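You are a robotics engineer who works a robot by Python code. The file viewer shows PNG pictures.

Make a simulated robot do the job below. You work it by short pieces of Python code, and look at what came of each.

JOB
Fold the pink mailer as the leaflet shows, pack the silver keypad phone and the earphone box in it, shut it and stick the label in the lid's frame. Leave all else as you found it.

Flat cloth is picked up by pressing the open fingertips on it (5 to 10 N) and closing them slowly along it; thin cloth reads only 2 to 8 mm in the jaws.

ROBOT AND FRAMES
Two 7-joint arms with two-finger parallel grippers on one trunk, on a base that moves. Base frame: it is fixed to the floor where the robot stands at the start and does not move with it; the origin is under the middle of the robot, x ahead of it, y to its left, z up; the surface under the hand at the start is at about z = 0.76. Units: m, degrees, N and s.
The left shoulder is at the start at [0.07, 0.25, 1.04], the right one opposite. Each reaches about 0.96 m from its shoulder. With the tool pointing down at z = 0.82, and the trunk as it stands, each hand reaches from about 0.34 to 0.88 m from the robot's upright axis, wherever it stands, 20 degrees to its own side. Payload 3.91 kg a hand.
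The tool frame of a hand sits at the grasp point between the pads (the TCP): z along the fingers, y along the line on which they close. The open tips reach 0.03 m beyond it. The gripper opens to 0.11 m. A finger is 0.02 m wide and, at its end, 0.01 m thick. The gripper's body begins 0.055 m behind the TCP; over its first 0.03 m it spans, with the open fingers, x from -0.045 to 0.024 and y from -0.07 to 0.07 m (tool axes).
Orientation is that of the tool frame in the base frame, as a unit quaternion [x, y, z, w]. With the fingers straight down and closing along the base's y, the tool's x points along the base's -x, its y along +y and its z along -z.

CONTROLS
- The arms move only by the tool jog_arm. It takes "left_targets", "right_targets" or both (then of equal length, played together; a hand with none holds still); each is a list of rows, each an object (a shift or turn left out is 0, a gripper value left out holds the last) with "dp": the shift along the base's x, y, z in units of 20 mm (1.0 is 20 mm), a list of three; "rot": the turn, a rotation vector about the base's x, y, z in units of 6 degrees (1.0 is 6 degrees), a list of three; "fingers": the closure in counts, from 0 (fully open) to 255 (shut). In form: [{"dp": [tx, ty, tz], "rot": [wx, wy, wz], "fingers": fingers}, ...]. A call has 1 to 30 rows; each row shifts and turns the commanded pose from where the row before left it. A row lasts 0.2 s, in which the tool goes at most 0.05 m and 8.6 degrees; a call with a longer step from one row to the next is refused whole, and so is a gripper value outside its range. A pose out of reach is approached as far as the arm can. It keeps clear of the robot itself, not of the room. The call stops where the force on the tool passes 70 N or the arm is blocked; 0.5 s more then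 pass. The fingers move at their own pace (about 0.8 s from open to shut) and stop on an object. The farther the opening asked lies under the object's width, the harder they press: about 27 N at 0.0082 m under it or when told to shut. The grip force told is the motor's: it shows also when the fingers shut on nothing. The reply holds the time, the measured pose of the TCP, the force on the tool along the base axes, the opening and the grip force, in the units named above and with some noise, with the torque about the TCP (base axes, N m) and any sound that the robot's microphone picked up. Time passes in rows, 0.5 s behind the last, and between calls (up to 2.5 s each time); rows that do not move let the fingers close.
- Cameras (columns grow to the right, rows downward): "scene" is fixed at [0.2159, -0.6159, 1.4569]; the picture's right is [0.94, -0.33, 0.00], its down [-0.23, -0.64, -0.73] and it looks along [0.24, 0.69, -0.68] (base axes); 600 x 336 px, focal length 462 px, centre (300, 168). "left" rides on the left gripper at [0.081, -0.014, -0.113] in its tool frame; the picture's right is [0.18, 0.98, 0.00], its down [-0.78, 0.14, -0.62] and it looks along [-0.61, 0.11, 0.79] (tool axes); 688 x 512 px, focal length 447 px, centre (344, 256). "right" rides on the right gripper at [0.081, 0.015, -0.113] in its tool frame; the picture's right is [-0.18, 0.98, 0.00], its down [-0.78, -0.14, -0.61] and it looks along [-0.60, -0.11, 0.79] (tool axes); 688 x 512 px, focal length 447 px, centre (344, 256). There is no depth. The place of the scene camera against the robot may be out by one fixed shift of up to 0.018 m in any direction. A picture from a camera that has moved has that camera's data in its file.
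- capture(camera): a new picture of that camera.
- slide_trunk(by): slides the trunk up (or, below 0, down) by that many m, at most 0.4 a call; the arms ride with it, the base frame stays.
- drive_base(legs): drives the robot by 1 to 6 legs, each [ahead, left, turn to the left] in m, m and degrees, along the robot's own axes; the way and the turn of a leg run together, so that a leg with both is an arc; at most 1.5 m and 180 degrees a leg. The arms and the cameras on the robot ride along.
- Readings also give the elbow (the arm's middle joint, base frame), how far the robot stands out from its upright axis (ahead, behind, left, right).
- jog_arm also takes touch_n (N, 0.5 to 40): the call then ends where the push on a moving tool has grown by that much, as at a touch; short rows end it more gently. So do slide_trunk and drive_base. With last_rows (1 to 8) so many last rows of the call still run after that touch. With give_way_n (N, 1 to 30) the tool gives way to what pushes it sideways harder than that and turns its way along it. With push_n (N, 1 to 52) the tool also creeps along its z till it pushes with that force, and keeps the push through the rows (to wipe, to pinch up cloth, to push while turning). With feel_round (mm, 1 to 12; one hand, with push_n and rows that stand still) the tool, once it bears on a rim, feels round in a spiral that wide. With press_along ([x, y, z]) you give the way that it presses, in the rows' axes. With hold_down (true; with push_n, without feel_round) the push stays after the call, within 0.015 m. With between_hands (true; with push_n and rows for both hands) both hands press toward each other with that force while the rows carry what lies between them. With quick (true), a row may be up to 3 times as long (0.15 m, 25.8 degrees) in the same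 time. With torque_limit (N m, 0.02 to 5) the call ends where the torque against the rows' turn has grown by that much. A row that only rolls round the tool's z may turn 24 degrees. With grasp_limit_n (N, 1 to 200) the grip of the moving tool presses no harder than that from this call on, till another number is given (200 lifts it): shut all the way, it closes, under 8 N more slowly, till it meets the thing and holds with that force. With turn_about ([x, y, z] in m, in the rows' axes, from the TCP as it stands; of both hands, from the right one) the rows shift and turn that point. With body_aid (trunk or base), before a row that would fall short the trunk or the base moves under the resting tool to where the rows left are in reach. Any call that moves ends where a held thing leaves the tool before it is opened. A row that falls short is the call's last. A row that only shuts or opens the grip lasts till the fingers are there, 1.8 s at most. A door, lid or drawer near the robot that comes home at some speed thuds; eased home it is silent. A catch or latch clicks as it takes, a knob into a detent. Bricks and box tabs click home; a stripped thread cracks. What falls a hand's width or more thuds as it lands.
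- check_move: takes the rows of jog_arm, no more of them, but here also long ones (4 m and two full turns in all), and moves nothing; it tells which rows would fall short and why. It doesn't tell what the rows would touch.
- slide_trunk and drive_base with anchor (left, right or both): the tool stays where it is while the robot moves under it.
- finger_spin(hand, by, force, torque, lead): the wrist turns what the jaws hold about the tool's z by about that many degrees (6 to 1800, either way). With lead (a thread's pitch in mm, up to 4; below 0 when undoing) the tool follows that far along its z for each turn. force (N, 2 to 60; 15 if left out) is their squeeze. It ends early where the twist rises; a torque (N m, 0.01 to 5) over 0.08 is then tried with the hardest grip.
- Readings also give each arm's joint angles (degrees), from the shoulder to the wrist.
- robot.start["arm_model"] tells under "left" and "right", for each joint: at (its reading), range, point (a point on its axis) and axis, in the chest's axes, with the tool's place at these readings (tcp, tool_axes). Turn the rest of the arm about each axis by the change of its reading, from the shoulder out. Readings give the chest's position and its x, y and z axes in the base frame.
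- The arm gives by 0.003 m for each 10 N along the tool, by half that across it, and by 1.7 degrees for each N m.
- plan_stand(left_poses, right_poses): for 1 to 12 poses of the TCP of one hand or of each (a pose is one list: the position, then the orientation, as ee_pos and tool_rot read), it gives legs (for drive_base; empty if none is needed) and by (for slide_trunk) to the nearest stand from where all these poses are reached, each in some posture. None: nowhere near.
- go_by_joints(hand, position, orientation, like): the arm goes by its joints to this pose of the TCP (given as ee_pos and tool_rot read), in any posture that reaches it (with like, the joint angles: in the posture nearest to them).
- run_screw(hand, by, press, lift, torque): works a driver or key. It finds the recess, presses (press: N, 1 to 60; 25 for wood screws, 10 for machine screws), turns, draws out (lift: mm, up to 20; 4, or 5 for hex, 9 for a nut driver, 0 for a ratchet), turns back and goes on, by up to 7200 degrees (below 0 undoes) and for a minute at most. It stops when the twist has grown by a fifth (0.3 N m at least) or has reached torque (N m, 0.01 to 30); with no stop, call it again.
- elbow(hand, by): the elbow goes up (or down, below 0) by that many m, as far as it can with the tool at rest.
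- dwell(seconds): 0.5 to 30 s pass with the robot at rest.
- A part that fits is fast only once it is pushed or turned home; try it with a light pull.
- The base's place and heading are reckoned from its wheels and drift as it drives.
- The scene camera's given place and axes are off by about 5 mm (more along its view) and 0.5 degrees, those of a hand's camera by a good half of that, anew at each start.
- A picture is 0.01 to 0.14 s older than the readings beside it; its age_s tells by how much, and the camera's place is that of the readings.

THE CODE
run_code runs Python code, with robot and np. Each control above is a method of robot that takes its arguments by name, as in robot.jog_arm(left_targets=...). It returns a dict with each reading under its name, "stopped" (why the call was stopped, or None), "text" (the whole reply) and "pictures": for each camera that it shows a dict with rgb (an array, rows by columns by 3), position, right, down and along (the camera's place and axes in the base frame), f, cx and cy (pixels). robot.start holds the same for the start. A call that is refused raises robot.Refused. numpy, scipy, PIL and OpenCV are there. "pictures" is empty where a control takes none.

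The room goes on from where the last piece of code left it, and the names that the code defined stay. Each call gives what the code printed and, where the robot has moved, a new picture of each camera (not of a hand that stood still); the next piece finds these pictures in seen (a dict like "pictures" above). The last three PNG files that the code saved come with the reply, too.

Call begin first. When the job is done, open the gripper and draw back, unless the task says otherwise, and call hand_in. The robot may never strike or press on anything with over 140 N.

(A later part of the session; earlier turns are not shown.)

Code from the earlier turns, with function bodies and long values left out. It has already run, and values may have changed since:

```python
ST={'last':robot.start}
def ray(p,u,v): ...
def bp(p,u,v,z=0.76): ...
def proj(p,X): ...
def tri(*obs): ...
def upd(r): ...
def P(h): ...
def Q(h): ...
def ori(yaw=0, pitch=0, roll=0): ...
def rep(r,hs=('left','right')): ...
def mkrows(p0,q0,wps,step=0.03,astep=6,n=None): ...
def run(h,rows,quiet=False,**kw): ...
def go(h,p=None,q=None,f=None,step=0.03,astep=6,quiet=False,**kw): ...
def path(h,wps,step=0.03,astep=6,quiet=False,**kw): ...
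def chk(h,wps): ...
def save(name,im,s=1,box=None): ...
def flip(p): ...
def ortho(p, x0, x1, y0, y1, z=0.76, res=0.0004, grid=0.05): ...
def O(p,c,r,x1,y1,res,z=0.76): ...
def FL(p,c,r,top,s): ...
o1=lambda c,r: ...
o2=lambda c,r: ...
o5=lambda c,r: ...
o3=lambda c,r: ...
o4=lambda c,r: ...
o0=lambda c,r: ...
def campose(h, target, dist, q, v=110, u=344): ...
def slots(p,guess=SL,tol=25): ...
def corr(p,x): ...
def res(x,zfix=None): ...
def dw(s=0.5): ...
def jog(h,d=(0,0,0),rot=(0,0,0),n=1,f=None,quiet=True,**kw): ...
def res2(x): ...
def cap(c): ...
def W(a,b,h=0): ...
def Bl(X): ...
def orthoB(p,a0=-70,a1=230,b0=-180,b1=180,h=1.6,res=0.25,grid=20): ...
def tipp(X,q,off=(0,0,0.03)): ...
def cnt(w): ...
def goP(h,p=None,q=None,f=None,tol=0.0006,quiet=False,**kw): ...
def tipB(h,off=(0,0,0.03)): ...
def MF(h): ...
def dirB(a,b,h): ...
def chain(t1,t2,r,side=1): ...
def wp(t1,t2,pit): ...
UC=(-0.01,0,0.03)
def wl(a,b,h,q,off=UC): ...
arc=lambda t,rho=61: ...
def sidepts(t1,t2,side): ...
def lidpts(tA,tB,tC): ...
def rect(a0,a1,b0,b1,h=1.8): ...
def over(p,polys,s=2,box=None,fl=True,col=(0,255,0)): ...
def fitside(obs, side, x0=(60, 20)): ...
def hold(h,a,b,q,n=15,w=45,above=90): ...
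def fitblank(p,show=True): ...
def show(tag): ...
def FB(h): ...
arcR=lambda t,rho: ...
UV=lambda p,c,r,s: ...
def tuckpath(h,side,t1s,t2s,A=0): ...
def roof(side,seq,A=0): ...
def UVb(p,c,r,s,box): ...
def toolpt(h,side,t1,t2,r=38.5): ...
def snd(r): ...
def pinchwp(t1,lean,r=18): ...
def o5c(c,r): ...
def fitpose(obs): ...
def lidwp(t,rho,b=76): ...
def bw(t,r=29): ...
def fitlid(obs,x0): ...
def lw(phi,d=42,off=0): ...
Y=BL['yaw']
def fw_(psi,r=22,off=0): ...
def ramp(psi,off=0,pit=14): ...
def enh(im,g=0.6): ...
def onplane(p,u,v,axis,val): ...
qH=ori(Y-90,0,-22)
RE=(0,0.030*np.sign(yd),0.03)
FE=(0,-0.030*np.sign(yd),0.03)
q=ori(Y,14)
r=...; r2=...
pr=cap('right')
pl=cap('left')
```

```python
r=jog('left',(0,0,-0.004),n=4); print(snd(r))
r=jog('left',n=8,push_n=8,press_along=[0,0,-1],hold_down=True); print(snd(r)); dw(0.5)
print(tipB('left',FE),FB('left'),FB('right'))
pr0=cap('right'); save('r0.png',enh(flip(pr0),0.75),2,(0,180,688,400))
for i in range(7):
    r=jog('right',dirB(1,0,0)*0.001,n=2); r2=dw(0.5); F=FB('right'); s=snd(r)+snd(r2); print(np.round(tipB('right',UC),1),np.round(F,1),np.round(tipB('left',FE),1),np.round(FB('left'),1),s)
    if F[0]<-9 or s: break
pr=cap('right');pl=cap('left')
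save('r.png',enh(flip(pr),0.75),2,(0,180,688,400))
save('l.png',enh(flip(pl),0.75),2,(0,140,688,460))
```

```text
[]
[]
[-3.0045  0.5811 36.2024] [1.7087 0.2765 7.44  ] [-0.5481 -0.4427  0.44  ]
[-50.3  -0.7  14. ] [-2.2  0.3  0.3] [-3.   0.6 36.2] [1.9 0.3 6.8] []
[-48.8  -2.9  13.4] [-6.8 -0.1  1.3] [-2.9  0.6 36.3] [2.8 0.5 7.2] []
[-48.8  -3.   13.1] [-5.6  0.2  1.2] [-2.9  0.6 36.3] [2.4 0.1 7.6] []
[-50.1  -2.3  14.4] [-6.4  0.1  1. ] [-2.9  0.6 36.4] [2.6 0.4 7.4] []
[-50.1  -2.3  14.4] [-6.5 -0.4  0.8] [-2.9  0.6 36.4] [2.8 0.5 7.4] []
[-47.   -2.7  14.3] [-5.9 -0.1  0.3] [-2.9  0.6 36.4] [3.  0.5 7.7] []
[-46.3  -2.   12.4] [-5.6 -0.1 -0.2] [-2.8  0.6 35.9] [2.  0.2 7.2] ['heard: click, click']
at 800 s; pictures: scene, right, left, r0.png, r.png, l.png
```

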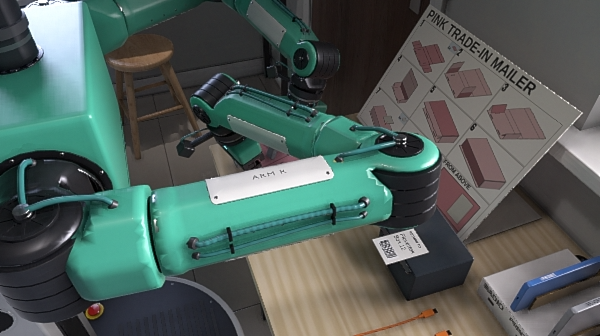

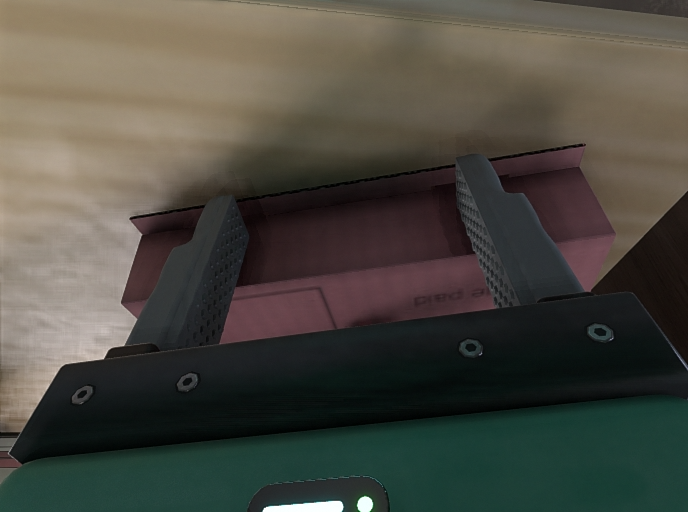

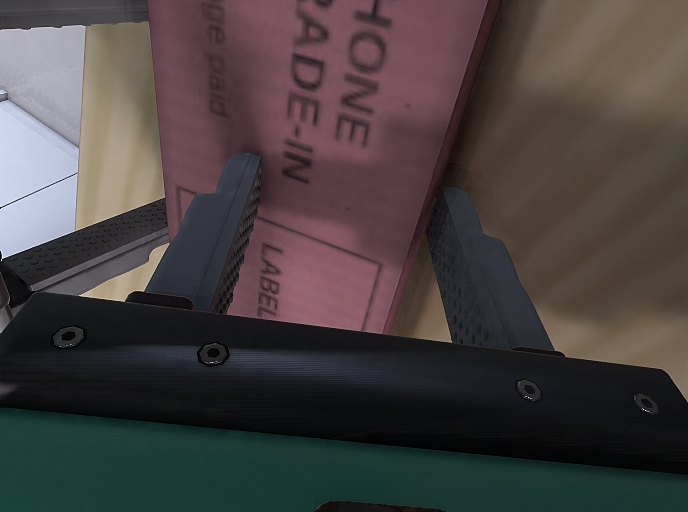

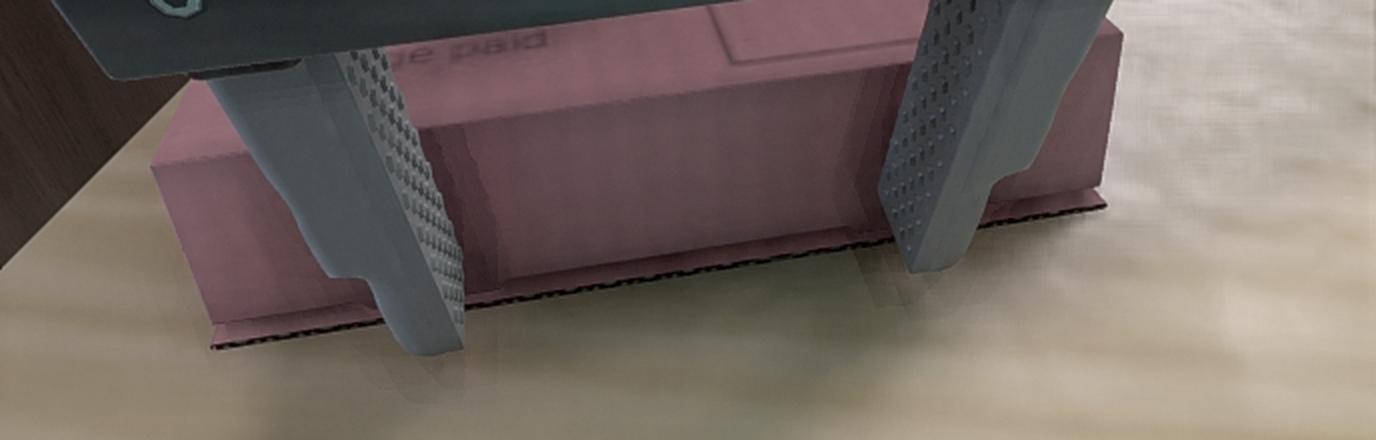

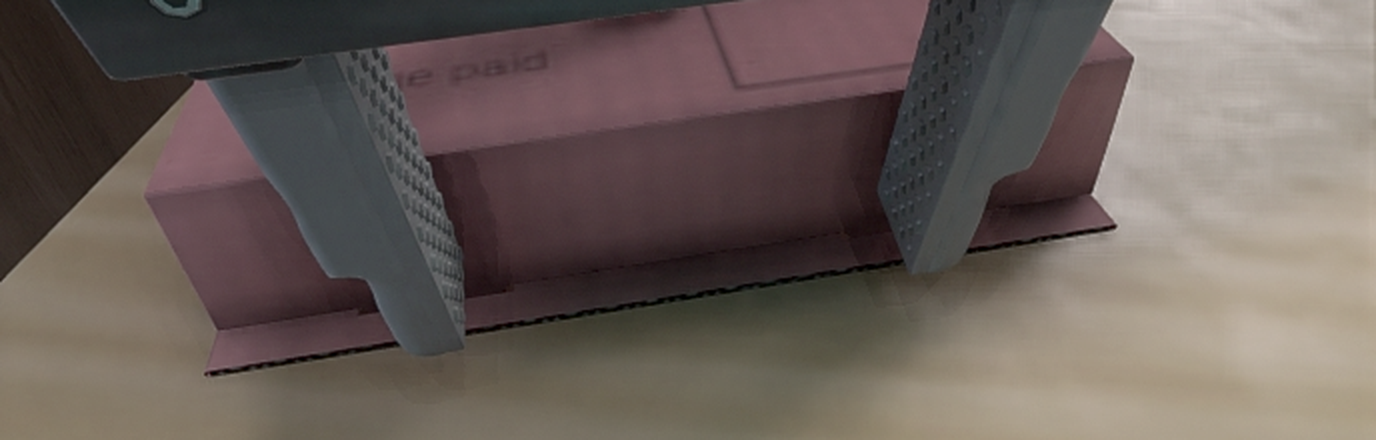

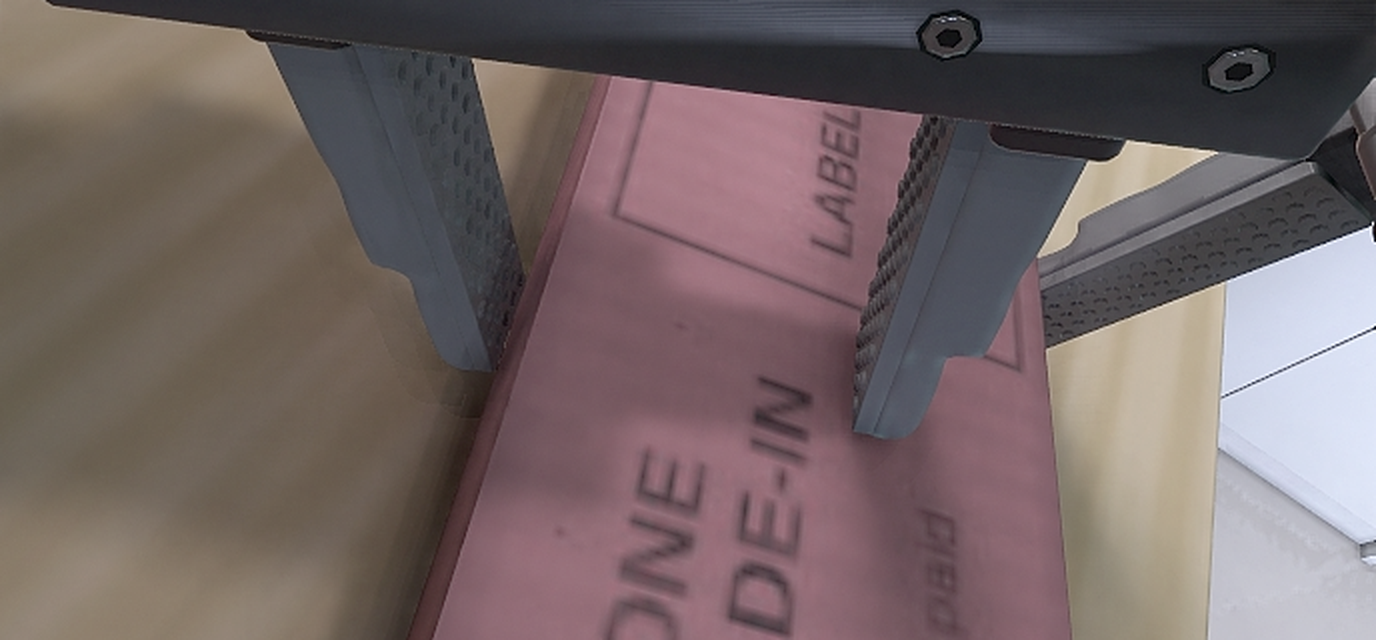

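```python
r=jog('left',n=8,push_n=18,press_along=[0,0,-1],hold_down=True); print(snd(r)); dw(0.5)
print(tipB('left',FE),FB('left'),FB('right'))
pr0=cap('right'); save('r0.png',enh(flip(pr0),0.7),2,(0,180,688,400))
for i in range(5):
    r=jog('right',dirB(-1,0,0)*0.0015+np.array([0,0,-0.0003]),n=2); r2=dw(0.5); F=FB('right'); s=snd(r)+snd(r2); print(np.round(tipB('right',UC),1),np.round(F,1),np.round(tipB('left',FE),1),np.round(FB('left'),1),s)
r=go('right',*wl(-62,-2,12,q,UC),f=cnt(20),step=0.003,quiet=True); dw(1)
pr=cap('right');pl=cap('left')
save('r.png',enh(flip(pr),0.7),2.6,(70,200,600,380))
save('l.png',enh(flip(pl),0.75),2,(0,140,688,460))
```

```text
[]
[-1.8318 -1.083  36.5159] [ 2.13    1.8412 17.86  ] [-6.1234 -0.2528 -0.22  ]
[-45.5  -1.5  13.1] [-1.5  0.1  0. ] [-1.7 -1.  36.5] [ 1.4  1.6 18.1] []
[-46.   -2.2  14.2] [ 0.2  0.4 -0.1] [-1.8 -1.  36.4] [ 1.   1.5 17.7] []
[-48.6  -2.4  13.2] [-0.3  0.4  0.2] [-1.9 -1.1 36.4] [ 1.1  1.3 18. ] []
[-49.9  -2.   12.7] [-0.1  0.2 -0. ] [-1.9 -1.1 36.4] [ 1.5  1.1 17.9] []
[-51.   -1.9  12.8] [-0.  0.  0.] [-1.9 -1.1 36.4] [ 1.4  1.7 17.3] []
at 810 s; pictures: scene, right, r0.png, r.png, l.png
```

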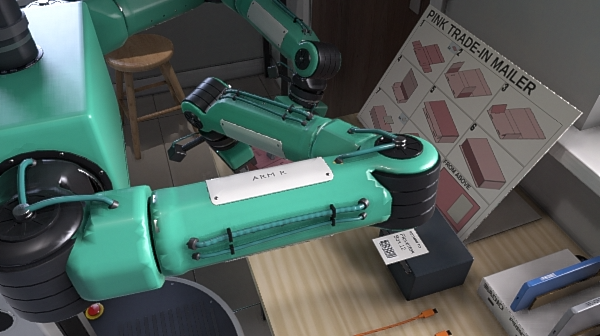

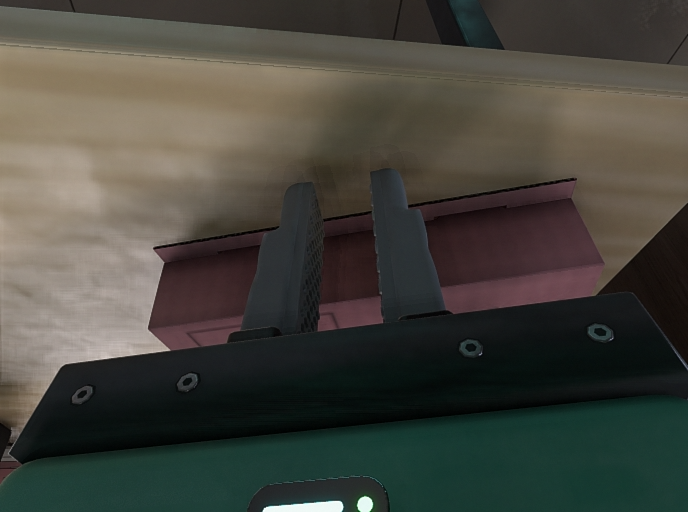

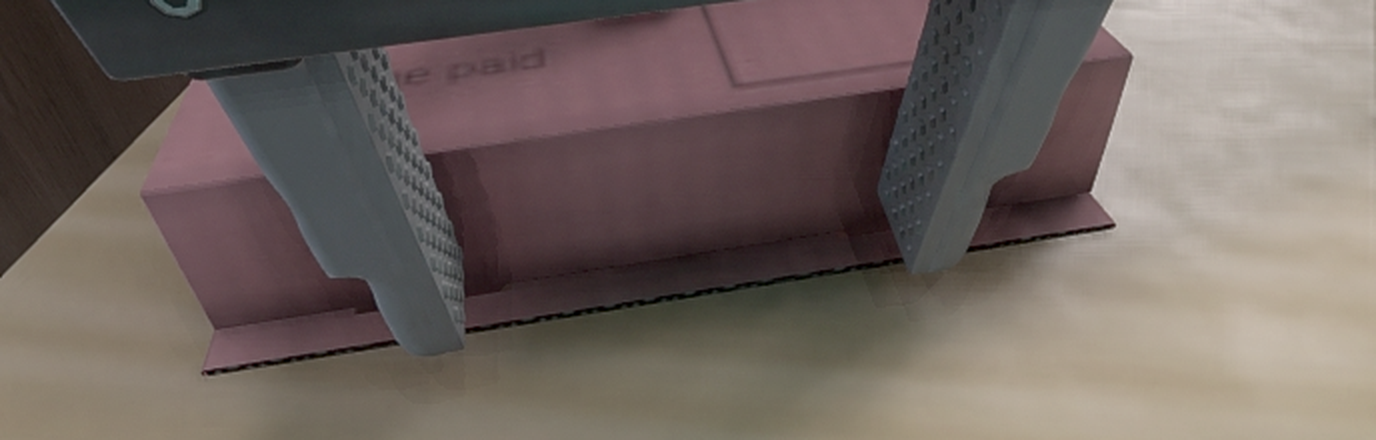

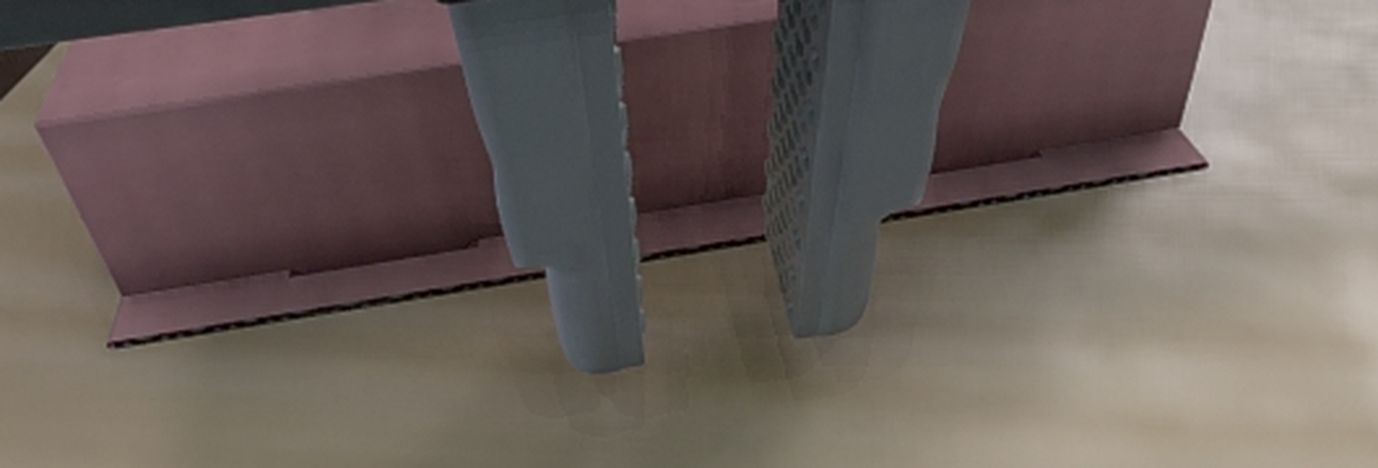

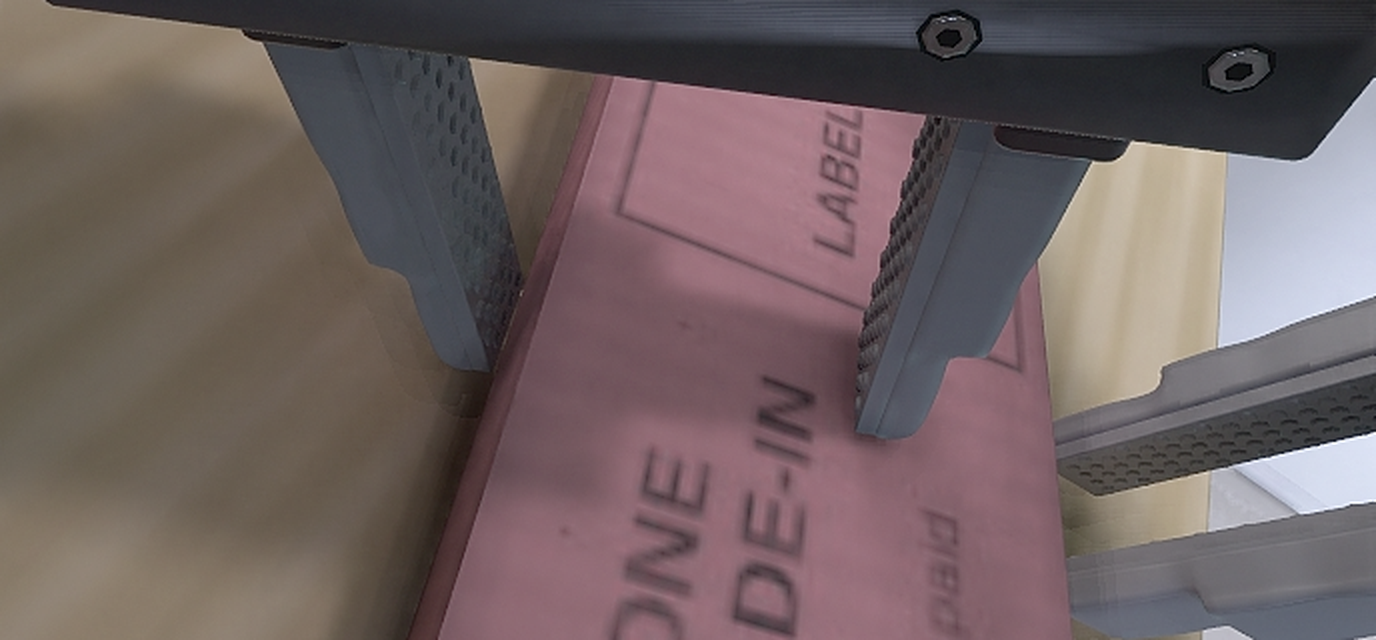

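```python
ims=[]
for i in range(8):
    r=jog('left',dirB(1,0,0)*0.0003+np.array([0,0,0.001]),n=2); r2=dw(0.5); s=snd(r)+snd(r2); print(np.round(tipB('left',FE),1),np.round(FB('left'),1),s)
    p=cap('right'); ims.append(enh(flip(p),0.7)[225:345,70:270])
save('r0.png',np.vstack([np.hstack(ims[:4]),np.hstack(ims[4:])]),1.8)
r=dw(5); print(snd(r))
pr=cap('right');pl=cap('left')
save('r.png',enh(flip(pr),0.7),2.6,(70,200,600,380))
save('l.png',enh(flip(pl),0.75),2,(0,140,688,460))
```

```text
[-1.9 -1.3 36.5] [ 1.9  1.9 14.8] []
[-2.  -1.2 36.7] [ 1.8  0.9 13.7] []
[-1.8 -1.2 36.6] [-1.   0.4 12.6] []
[-1.8 -1.2 36.6] [-1.7  0.2 11.1] []
[-1.9 -1.1 36.7] [-1.1  0.1  8.7] []
[-3.2  0.9 36. ] [-1.4 -0.6  6. ] []
[-1.9 -1.9 36.8] [-0.5  0.5  1. ] []
[-2.6 -0.2 38.4] [ 0.1 -0.1  0.3] []
[]
at 824 s; pictures: scene, r0.png, r.png, l.png
```

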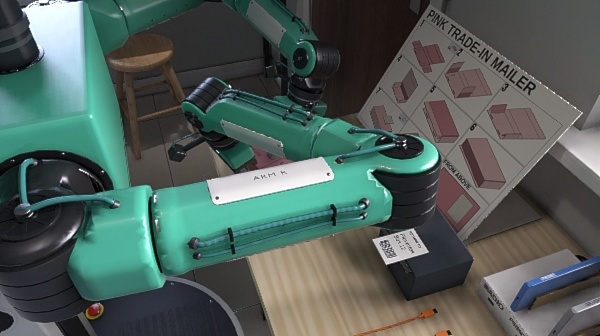

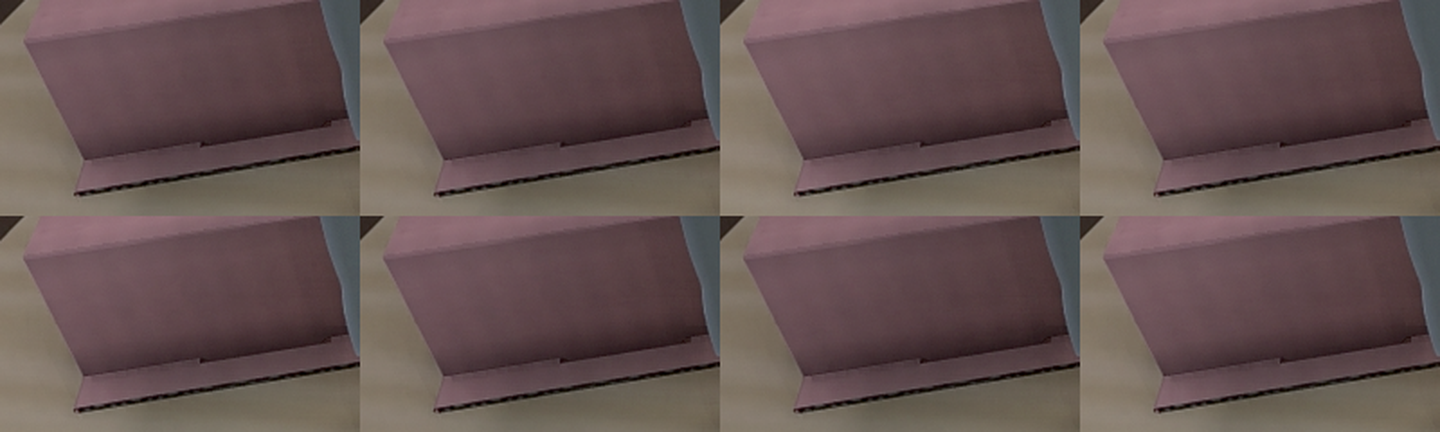

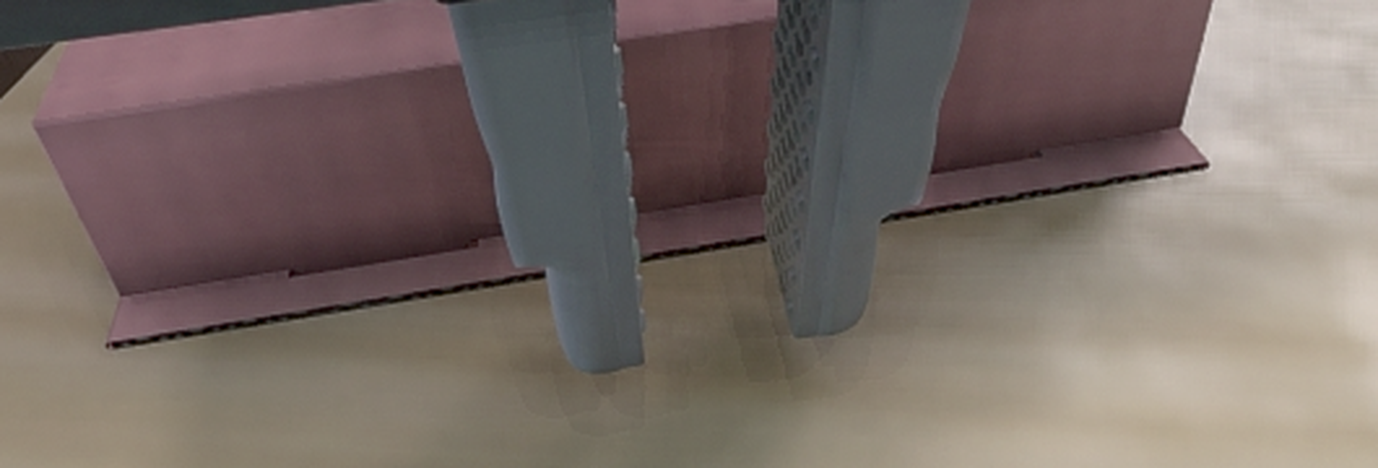

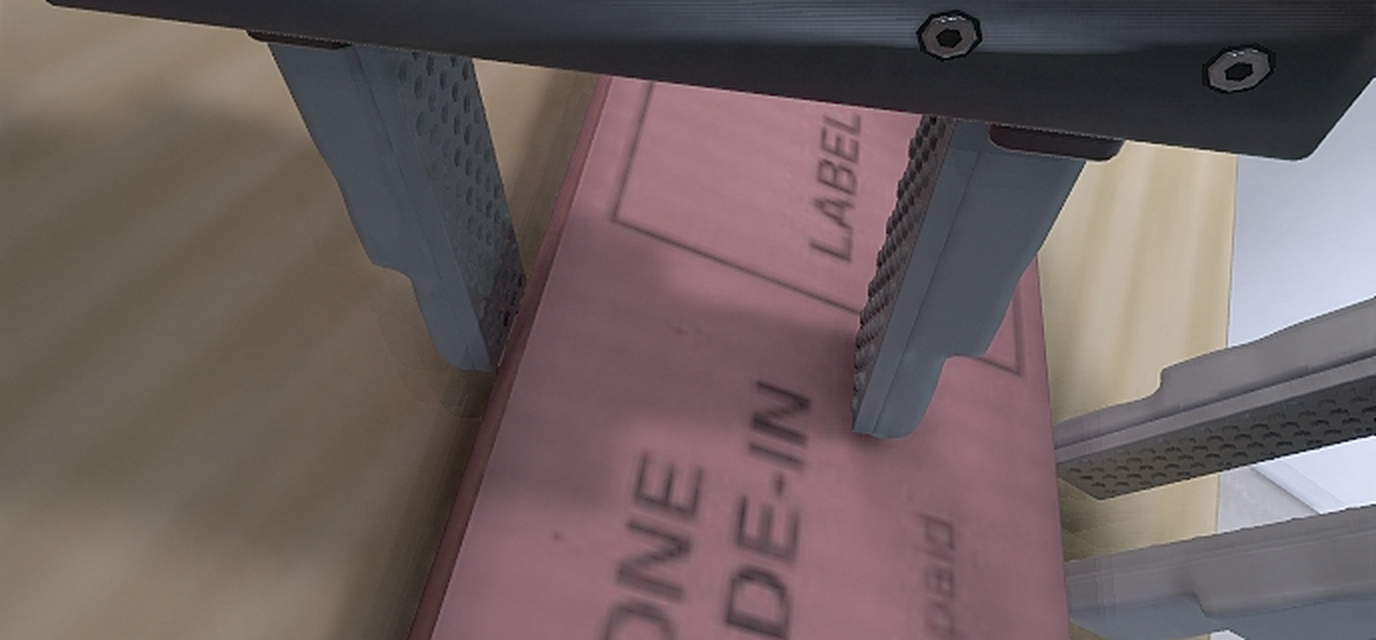

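```python
r=jog('left',dirB(1,0,0)*0.006+np.array([0,0,0.003]),n=4)
r=go('left',*wl(70,0,100,qH,RE),step=0.015,quiet=True); print(snd(r))
p0=cap('right')
r=dw(20); print(snd(r))
pr=cap('right');pl=cap('left')
save('r0.png',np.vstack([enh(flip(p0),0.7)[200:380,70:600],enh(flip(pr),0.7)[200:380,70:600]]),2.6)
save('l.png',enh(flip(pl),0.75),1.5)
```

```text
[]
[]
at 847 s; pictures: scene, left, r0.png, l.png
```

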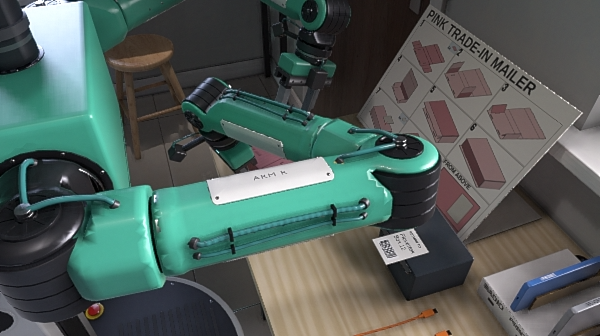

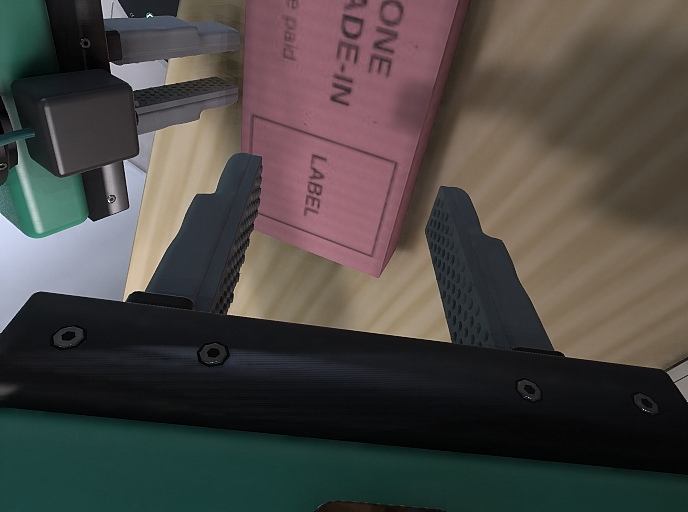

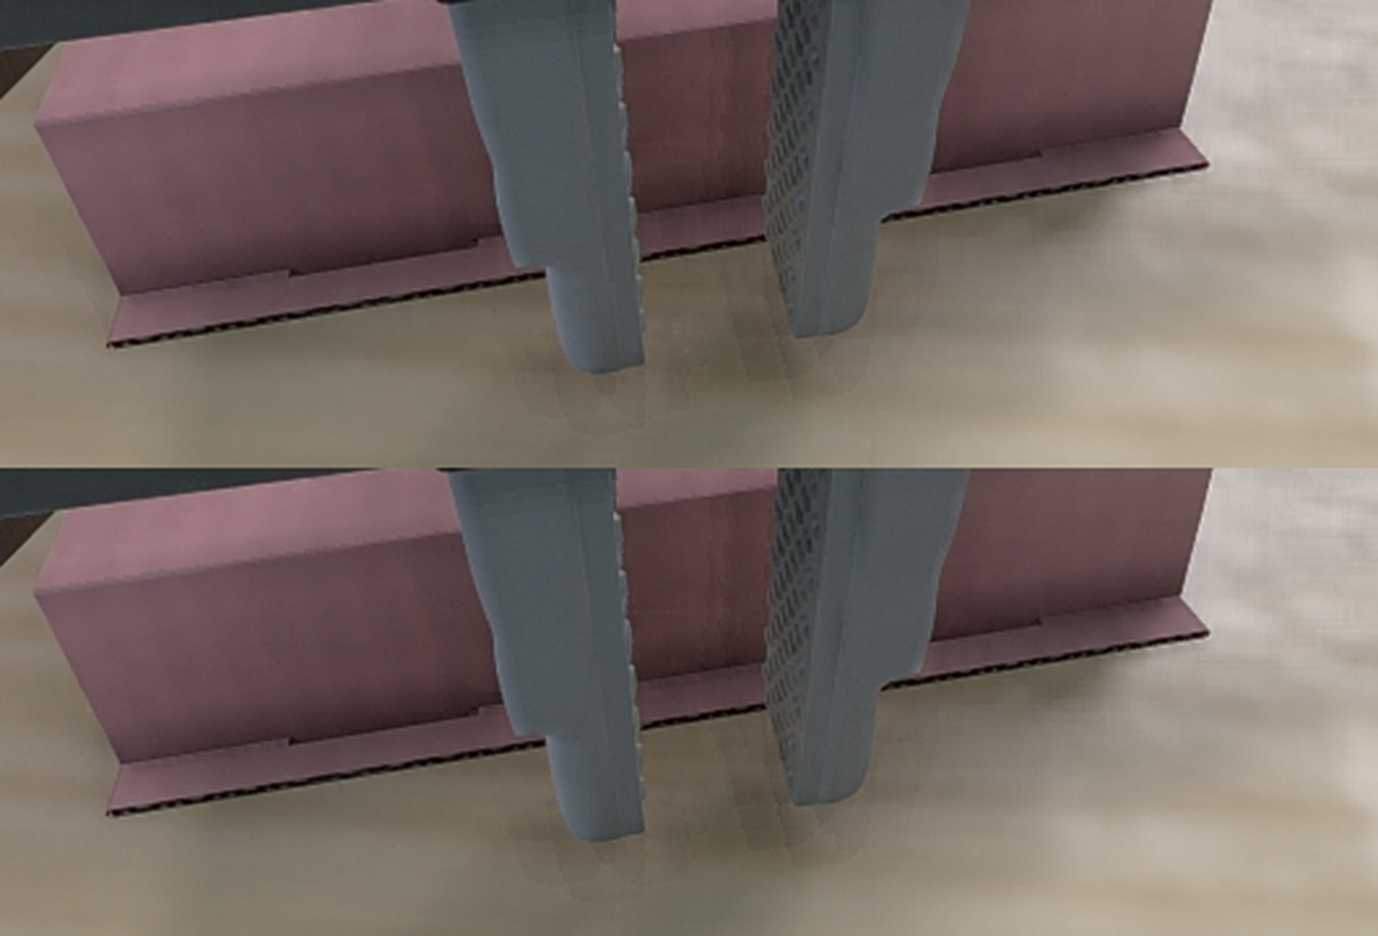

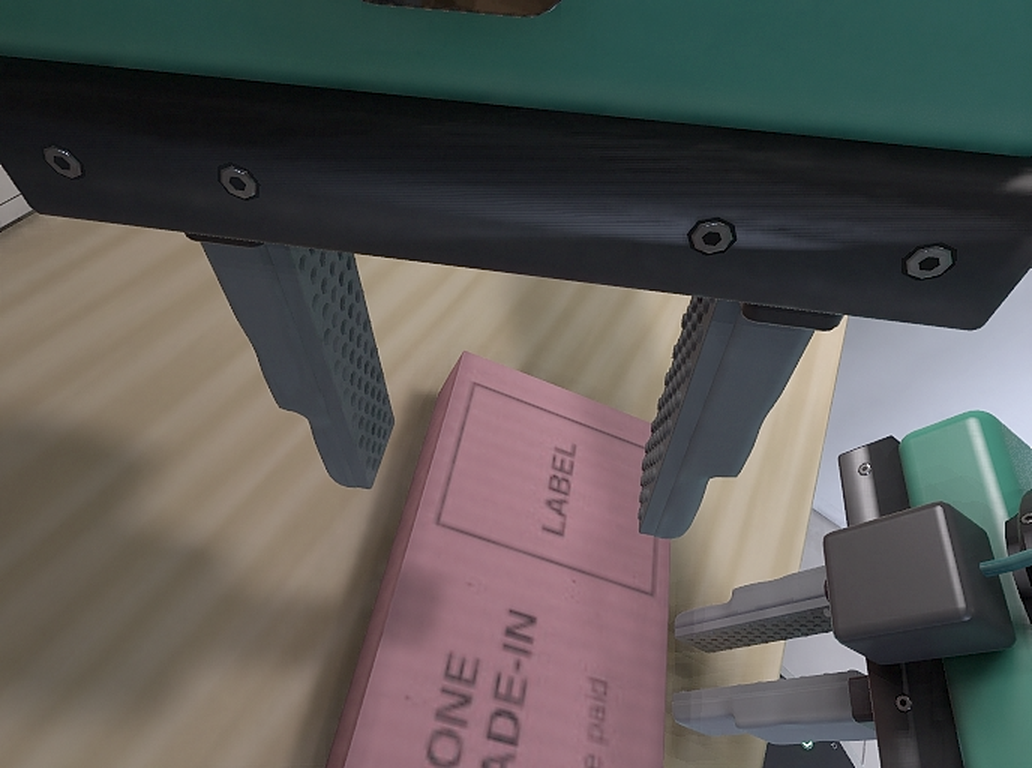

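```python
print({k:v for k,v in ST.items() if k not in('pictures','text')})
wps=[wl(-80,-2,25,ori(Y,10),UC)+(0,),wl(-80,-2,90,ori(Y,5),UC),(np.array([0.45,-0.08,0.90]),ori(20,5)),(np.array([0.49,-0.23,0.885]),ori(0,12))]
c=chk('right',wps)
```

```text
{'last': {'stopped': None, 'text': 't: 846.6\nleft_ee_pos: [0.4721, 0.1078, 0.9002]\nleft_tool_rot: [0.588, 0.786, -0.154, -0.114]\nleft_contact_force: [0.3, 0.2, -0.1]\nleft_mean force: [0.04, -0.04, -0.09]\nleft_torque: [0.04, 0.02, -0.01]\nleft_width: 0.0604\nleft_gripper_force: 0.2\nleft_joint angles: [95.7, 36.7, -92.2, 108.6, 116.6, -90.3, -1.7]\nleft_elbow: [0.402, 0.4711, 1.0792]\nright_ee_pos: [0.3428, 0.0654, 0.7988]\nright_tool_rot: [-0.142, 0.982, 0.02, 0.119]\nright_contact_force: [0.1, 0.4, 0.7]\nright_mean force: [0.0, 0.04, -0.02]\nright_torque: [-0.03, 0.01, 0.01]\nright_width: 0.0193\nright_gripper_force: 0.0\nright_joint angles: [89.9, 5.8, -100.8, 127.0, 69.8, -85.2, 106.7]\nright_elbow: [0.4685, -0.2709, 1.0431]\ntrunk travel left (down, up): [-0.481, 0.459]\nrobot x, y, heading: [-0.0005, -0.0019, 0.2]\nstands out: [0.6, 0.29, 0.542, 0.349]\nchest position: [0.0043, 0.001, 1.046]\nchest axes: [[1.0, 0.0, -0.0039], [0.0, 1.0, -0.0008], [0.0039, 0.0008, 1.0]]', 't': 846.6, 'left_ee_pos': [0.4721, 0.1078, 0.9002], 'left_tool_rot': [0.588, 0.786, -0.154, -0.114], 'left_contact_force': [0.3, 0.2, -0.1], 'left_mean force': [0.04, -0.04, -0.09], 'left_torque': [0.04, 0.02, -0.01], 'left_width': 0.0604, 'left_gripper_force': 0.2, 'left_joint angles': [95.7, 36.7, -92.2, 108.6, 116.6, -90.3, -1.7], 'left_elbow': [0.402, 0.4711, 1.0792], 'right_ee_pos': [0.3428, 0.0654, 0.7988], 'right_tool_rot': [-0.142, 0.982, 0.02, 0.119], 'right_contact_force': [0.1, 0.4, 0.7], 'right_mean force': [0.0, 0.04, -0.02], 'right_torque':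 [-0.03, 0.01, 0.01], 'right_width': 0.0193, 'right_gripper_force': 0.0, 'right_joint angles': [89.9, 5.8, -100.8, 127.0, 69.8, -85.2, 106.7], 'right_elbow': [0.4685, -0.2709, 1.0431], 'trunk travel left (down, up)': [-0.481, 0.459], 'robot x, y, heading': [-0.0005, -0.0019, 0.2], 'stands out': [0.6, 0.29, 0.542, 0.349], 'chest position': [0.0043, 0.001, 1.046], 'chest axes': [[1.0, 0.0, -0.0039], [0.0, 1.0, -0.0008], [0.0039, 0.0008, 1.0]], 'pictures': {}}, 'stopped': None, 't': 846.6, 'left_ee_pos': [0.4721, 0.1078, 0.9002], 'left_tool_rot': [0.588, 0.786, -0.154, -0.114], 'left_contact_force': [0.3, 0.2, -0.1], 'left_torque': [0.04, 0.02, -0.01], 'left_width': 0.0604, 'left_gripper_force': 0.2, 'left_joint angles': [95.7, 36.7, -92.2, 108.6, 116.6, -90.3, -1.7], 'left_elbow': [0.402, 0.4711, 1.0792], 'right_ee_pos': [0.3428, 0.0654, 0.7988], 'right_tool_rot': [-0.142, 0.982, 0.02, 0.119], 'right_contact_force': [0.1, 0.4, 0.7], 'right_torque': [-0.03, 0.01, 0.01], 'right_width': 0.0193, 'right_gripper_force': 0.0, 'right_joint angles': [89.9, 5.8, -100.8, 127.0, 69.8, -85.2, 106.7], 'right_elbow': [0.4685, -0.2709, 1.0431], 'trunk travel left (down, up)': [-0.481, 0.459], 'robot x, y, heading': [-0.0005, -0.0019, 0.2], 'stands out': [0.6, 0.29, 0.542, 0.349], 'chest position': [0.0043, 0.001, 1.046], 'chest axes': [[1.0, 0.0, -0.0039], [0.0, 1.0, -0.0008], [0.0039, 0.0008, 1.0]], 'arm_model': {'left': {'at': [78.22, 13.69, -63.68, 104.19, 83.71, -115.27, 86.38], 'range': [[-66.0, 170.0], [-23.0, 147.0], [-147.0, 147.0], [2.0, 144.0], [-164.0, 164.0], [-115.0, 115.0], [-172.0, 172.0]], 'point': [[0.0664, 0.176, 0.0003], [0.0664, 0.2516, 0.0002], [0.1807, 0.28, -0.0233], [0.4531, 0.3287, -0.0702], [0.4795, 0.2223, -0.0213], [0.4932, -0.0046, 0.0867], [0.4935, -0.0047, 0.0317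]], 'axis': [[0.0, -1.0, 0.0016], [0.2009, 0.0015, 0.9796], [-0.9518, -0.2363, 0.1955], [-0.0773, -0.4322, -0.8985], [-0.0545, 0.9017, -0.429], [-0.998, -0.063, -0.0057], [-0.0058, 0.0021, 1.0]], 'slides': [False, False, False, False, False, False, False], 'tcp': [0.4943, -0.005, -0.1033], 'tool_axes': [[-1.0, 0.0001, -0.0058], [0.0002, 1.0, -0.0021], [0.0058, -0.0021, -1.0]]}, 'right': {'at': [61.7, 75.27, -36.49, 124.97, -80.57, 115.12, -131.52], 'range': [[-66.0, 170.0], [-23.0, 147.0], [-147.0, 147.0], [2.0, 144.0], [-164.0, 164.0], [-115.0, 115.0], [-172.0, 172.0]], 'point': [[0.0664, -0.1728, 0.0008], [0.0664, -0.2484, 0.0009], [0.0933, -0.3645, -0.0132], [0.1738, -0.6323, -0.0376], [0.2584, -0.566, 0.016], [0.4088, -0.3952, 0.1234], [0.4091, -0.3953, 0.0684]], 'axis': [[0.0, -1.0, 0.0016], [-0.4711, -0.0014, -0.8821], [0.2242, -0.9673, -0.1183], [-0.4057, -0.203, 0.8912], [0.5976, 0.6788, 0.4267], [-0.7487, 0.6629, -0.006], [0.0061, -0.0022, -1.0]], 'slides': [False, False, False, False, False, False, False], 'tcp': [0.41, -0.3956, -0.0666], 'tool_axes': [[-1.0, 0.0001, -0.0061], [0.0001, 1.0, -0.0022], [0.0061, -0.0022, -1.0]]}}, "left joints allow a turn about the tool's z of": [170.0, -200.0], "right joints allow a turn about the tool's z of": [80.0, -290.0], 'taken': '', 'left_mean force': [0.04, -0.04, -0.09], 'right_mean force': [0.0, 0.04, -0.02], 'stopped in row 16 (right hand)': "the force on the tool changed by as much as was asked; the commanded pose now lies on the row's line, as far along as the tool got", 'stopped in row 6 (right hand)': "the force on the tool changed by as much as was asked; the commanded pose now lies on the row's line, as far along as the tool got", 'right_still pressing with': 17, 'stopped in row 7 (left hand)': "the force on the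 tool changed by as much as was asked; the commanded pose now lies on the row's line, as far along as the tool got", 'stopped in row 8 (left hand)': "the force on the tool changed by as much as was asked; the commanded pose now lies on the row's line, as far along as the tool got", 'stopped in row 5 (left hand)': "the force on the tool changed by as much as was asked; the commanded pose now lies on the row's line, as far along as the tool got", 'left_still pressing with': 18, 'stopped in row 5 (right hand)': "the force on the tool changed by as much as was asked; the commanded pose now lies on the row's line, as far along as the tool got", 'stopped in row 26 (right hand)': "the force on the tool changed by as much as was asked; the commanded pose now lies on the row's line, as far along as the tool got", 'heard': 'click, click', 'stopped in row 18 (left hand)': "the force on the tool changed by as much as was asked; the commanded pose now lies on the row's line, as far along as the tool got", 'stopped in row 12 (left hand)': "the force on the tool changed by as much as was asked; the commanded pose now lies on the row's line, as far along as the tool got", 'stopped in row 6 (left hand)': "the force on the tool changed by as much as was asked; the commanded pose now lies on the row's line, as far along as the tool got", 'stopped in row 9 (right hand)': "the force on the tool changed by as much as was asked; the commanded pose now lies on the row's line, as far along as the tool got", 'stopped in row 8 (right hand)': "the force on the tool changed by as much as was asked; the commanded pose now lies on the row's line, as far along as the tool got", 'stopped in row 7 (right hand)': "the force on the tool changed by as much as was asked; the commanded pose now lies on the row's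 line, as far along as the tool got", 'right hand out of reach, approached as far as the arm can': "row 17 (row 17: the arm would meet the robot's body; short by 0.003 m and 1.0 degrees)"}
every row is in reach
at 847 s; pictures: scene
```

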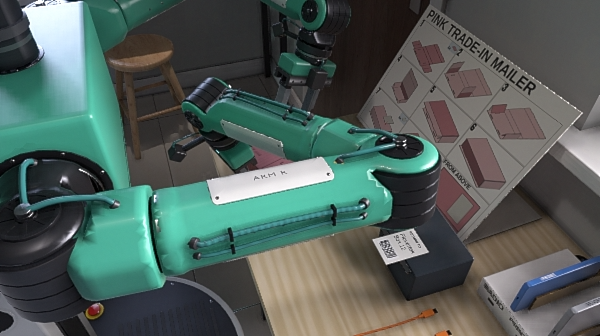

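```python
wps=[wl(-80,-2,25,ori(Y,10),UC)+(0,),wl(-80,-2,90,ori(Y,5),UC),(np.array([0.42,-0.08,0.90]),ori(20,5)),(np.array([0.50,-0.232,0.885]),ori(0,5))]
r=path('right',wps); dw(0.5)
pA=cap('right'); save('a.png',enh(flip(pA),0.75),2,(0,130,688,450))
wps=[(np.array([0.475,-0.232,0.87]),ori(0,15)),(np.array([0.475,-0.232,0.835]),ori(0,25))]
c=chk('right',wps)
if 'short' not in c['text']:
    r=path('right',wps,step=0.02); dw(0.5)
    pB=cap('right'); save('b.png',enh(flip(pB),0.75),2,(0,130,688,450))
```

```text
t=850.9 stop=None
 r p=[ 0.5018 -0.2327  0.8866] z=[ 0.086 -0.002 -0.996] F=[0.7, 0.1, 0.0] T=[-0.01, -0.01, -0.03] w=0.1100 g=0.0
every row is in reach
t=852.7 stop=None
 r p=[ 0.4761 -0.2314  0.833 ] z=[ 0.425 -0.001 -0.905] F=[0.0, -0.1, -0.6] T=[0.02, 0.01, 0.0] w=0.1100 g=0.1
at 853 s; pictures: scene, right, a.png, b.png
```

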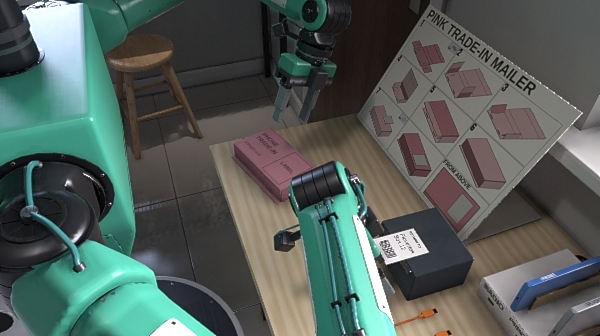

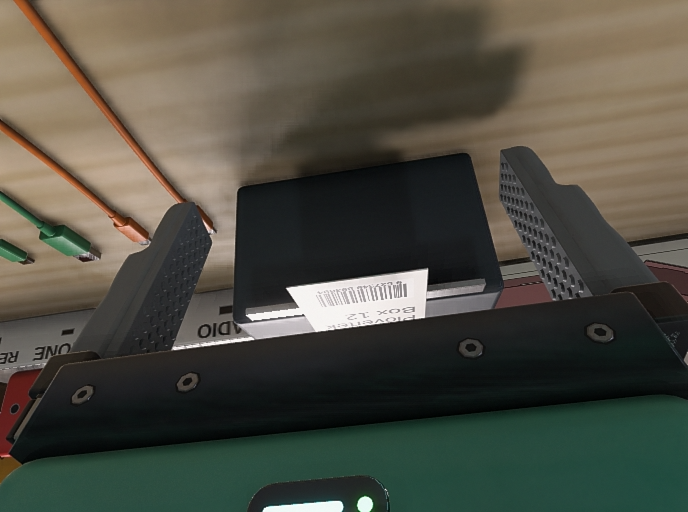

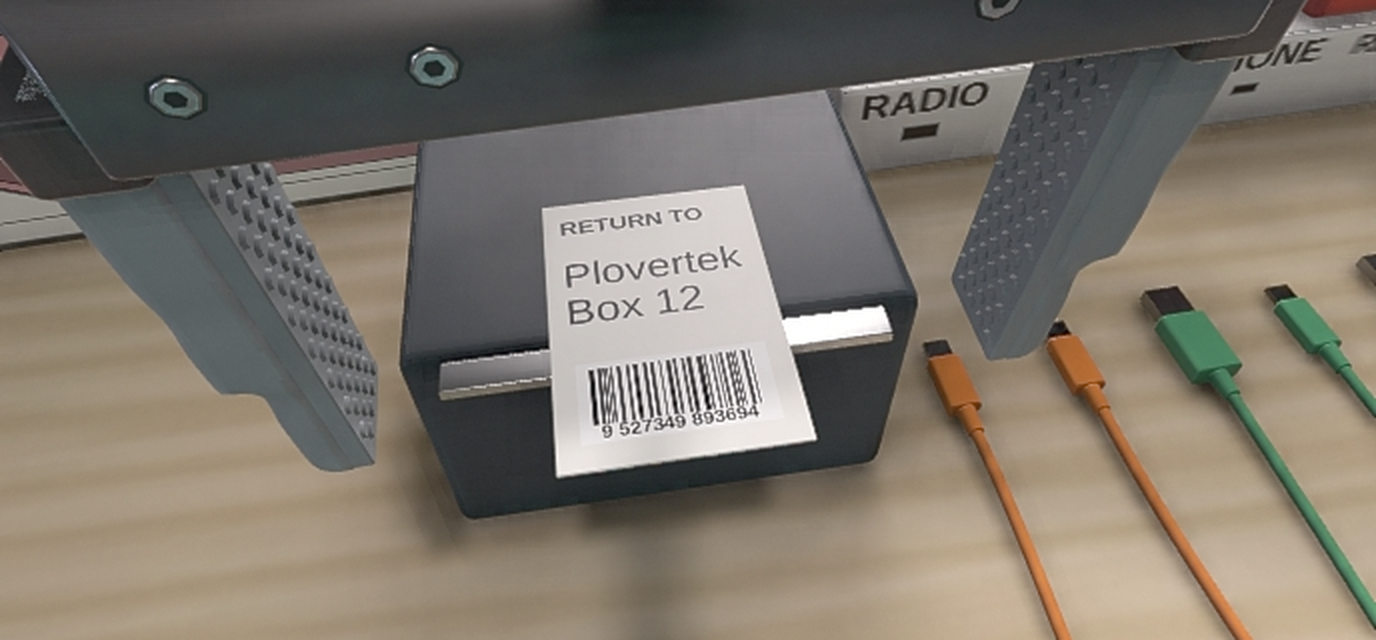

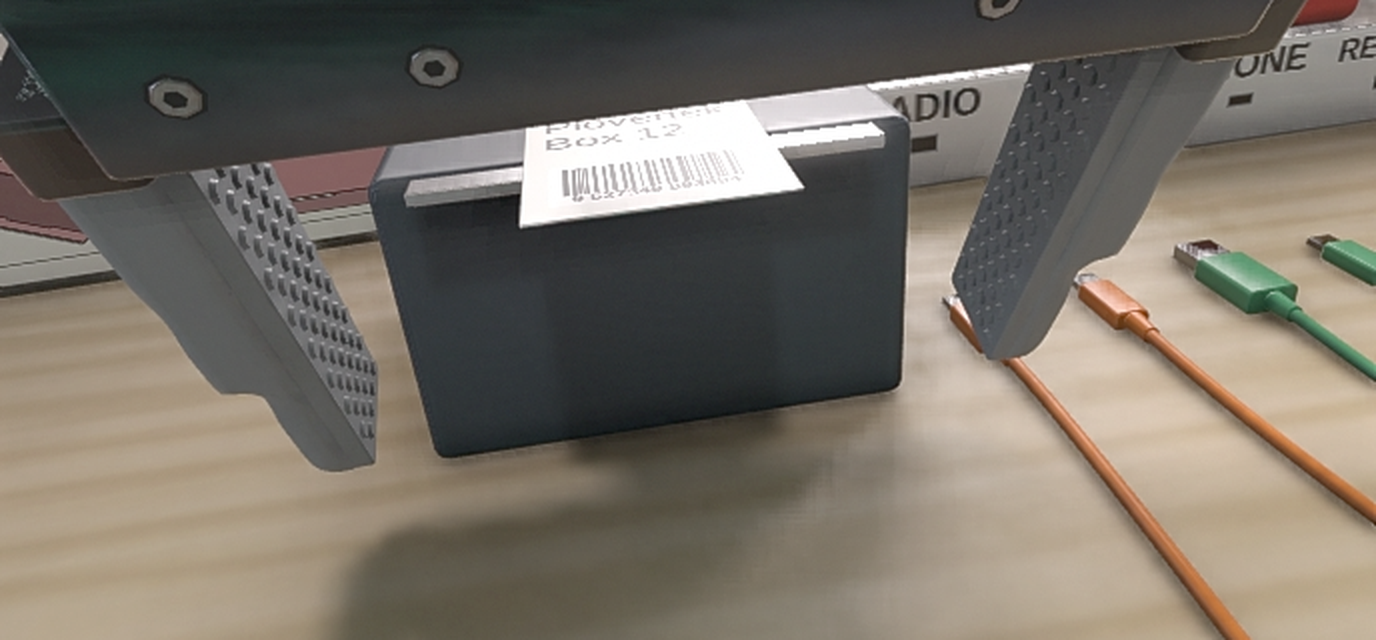

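```python
def uvA(c,r_,y0=130,s=2): return (687.5-(c+0.5)/s+0.5-0, 511.5-((r_+0.5)/s+y0)+0.5-0)
def uvA(c,r_,y0=130,s=2): return UV(None,c/s,r_/s+y0,1)
for k,(a,b) in {'nl':((556,477),(519,226)),'nr':((817,439),(804,188)),'barL':((441,393),(406,199)),'barR':((893,334),(884,139))}.items():
    print(k,tri((pA,*uvA(*a)),(pB,*uvA(*b))))
for z in (0.8325,0.8335,0.8345):
    C_=[bp(pA,*uvA(*a),z) for a in ((556,477),(817,439),(744,185),(542,208))]
    print(z,np.round(C_,4).tolist(),[round(np.linalg.norm(C_[i]-C_[(i+1)%4])*1000,1) for i in range(4)])
save('b.png',flip(pB),8,(240,190,420,260))
save('a.png',ortho(pA,0.48,0.60,-0.30,-0.165,0.8335,0.00015,0.01))
```

```text
nl (array([ 0.4963, -0.2048,  0.8353]), [array([ 1.9, -0.4]), array([-2.1,  0.3])])
nr (array([ 0.4951, -0.2568,  0.8352]), [array([ 2.3, -0.1]), array([-2.4,  0.4])])
barL (array([ 0.5219, -0.1822,  0.8334]), [array([ 1.9, -0.4]), array([-2. ,  0.2])])
barR (array([ 0.519 , -0.2815,  0.8329]), [array([ 2.1, -0. ]), array([-2.2,  0.4])])
0.8325 [[0.498, -0.2053, 0.8325], [0.4965, -0.2584, 0.8325], [0.5737, -0.2609, 0.8325], [0.5755, -0.2081, 0.8325]] [np.float64(53.1), np.float64(77.3), np.float64(52.8), np.float64(77.5)]
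0.8335 [[0.4974, -0.2054, 0.8335], [0.4959, -0.2582, 0.8335], [0.5726, -0.2606, 0.8335], [0.5744, -0.2082, 0.8335]] [np.float64(52.8), np.float64(76.8), np.float64(52.5), np.float64(77.1)]
0.8345 [[0.4968, -0.2055, 0.8345], [0.4953, -0.2579, 0.8345], [0.5716, -0.2603, 0.8345], [0.5734, -0.2082, 0.8345]] [np.float64(52.4), np.float64(76.3), np.float64(52.1), np.float64(76.6)]
at 853 s; pictures: b.png, a.png
```

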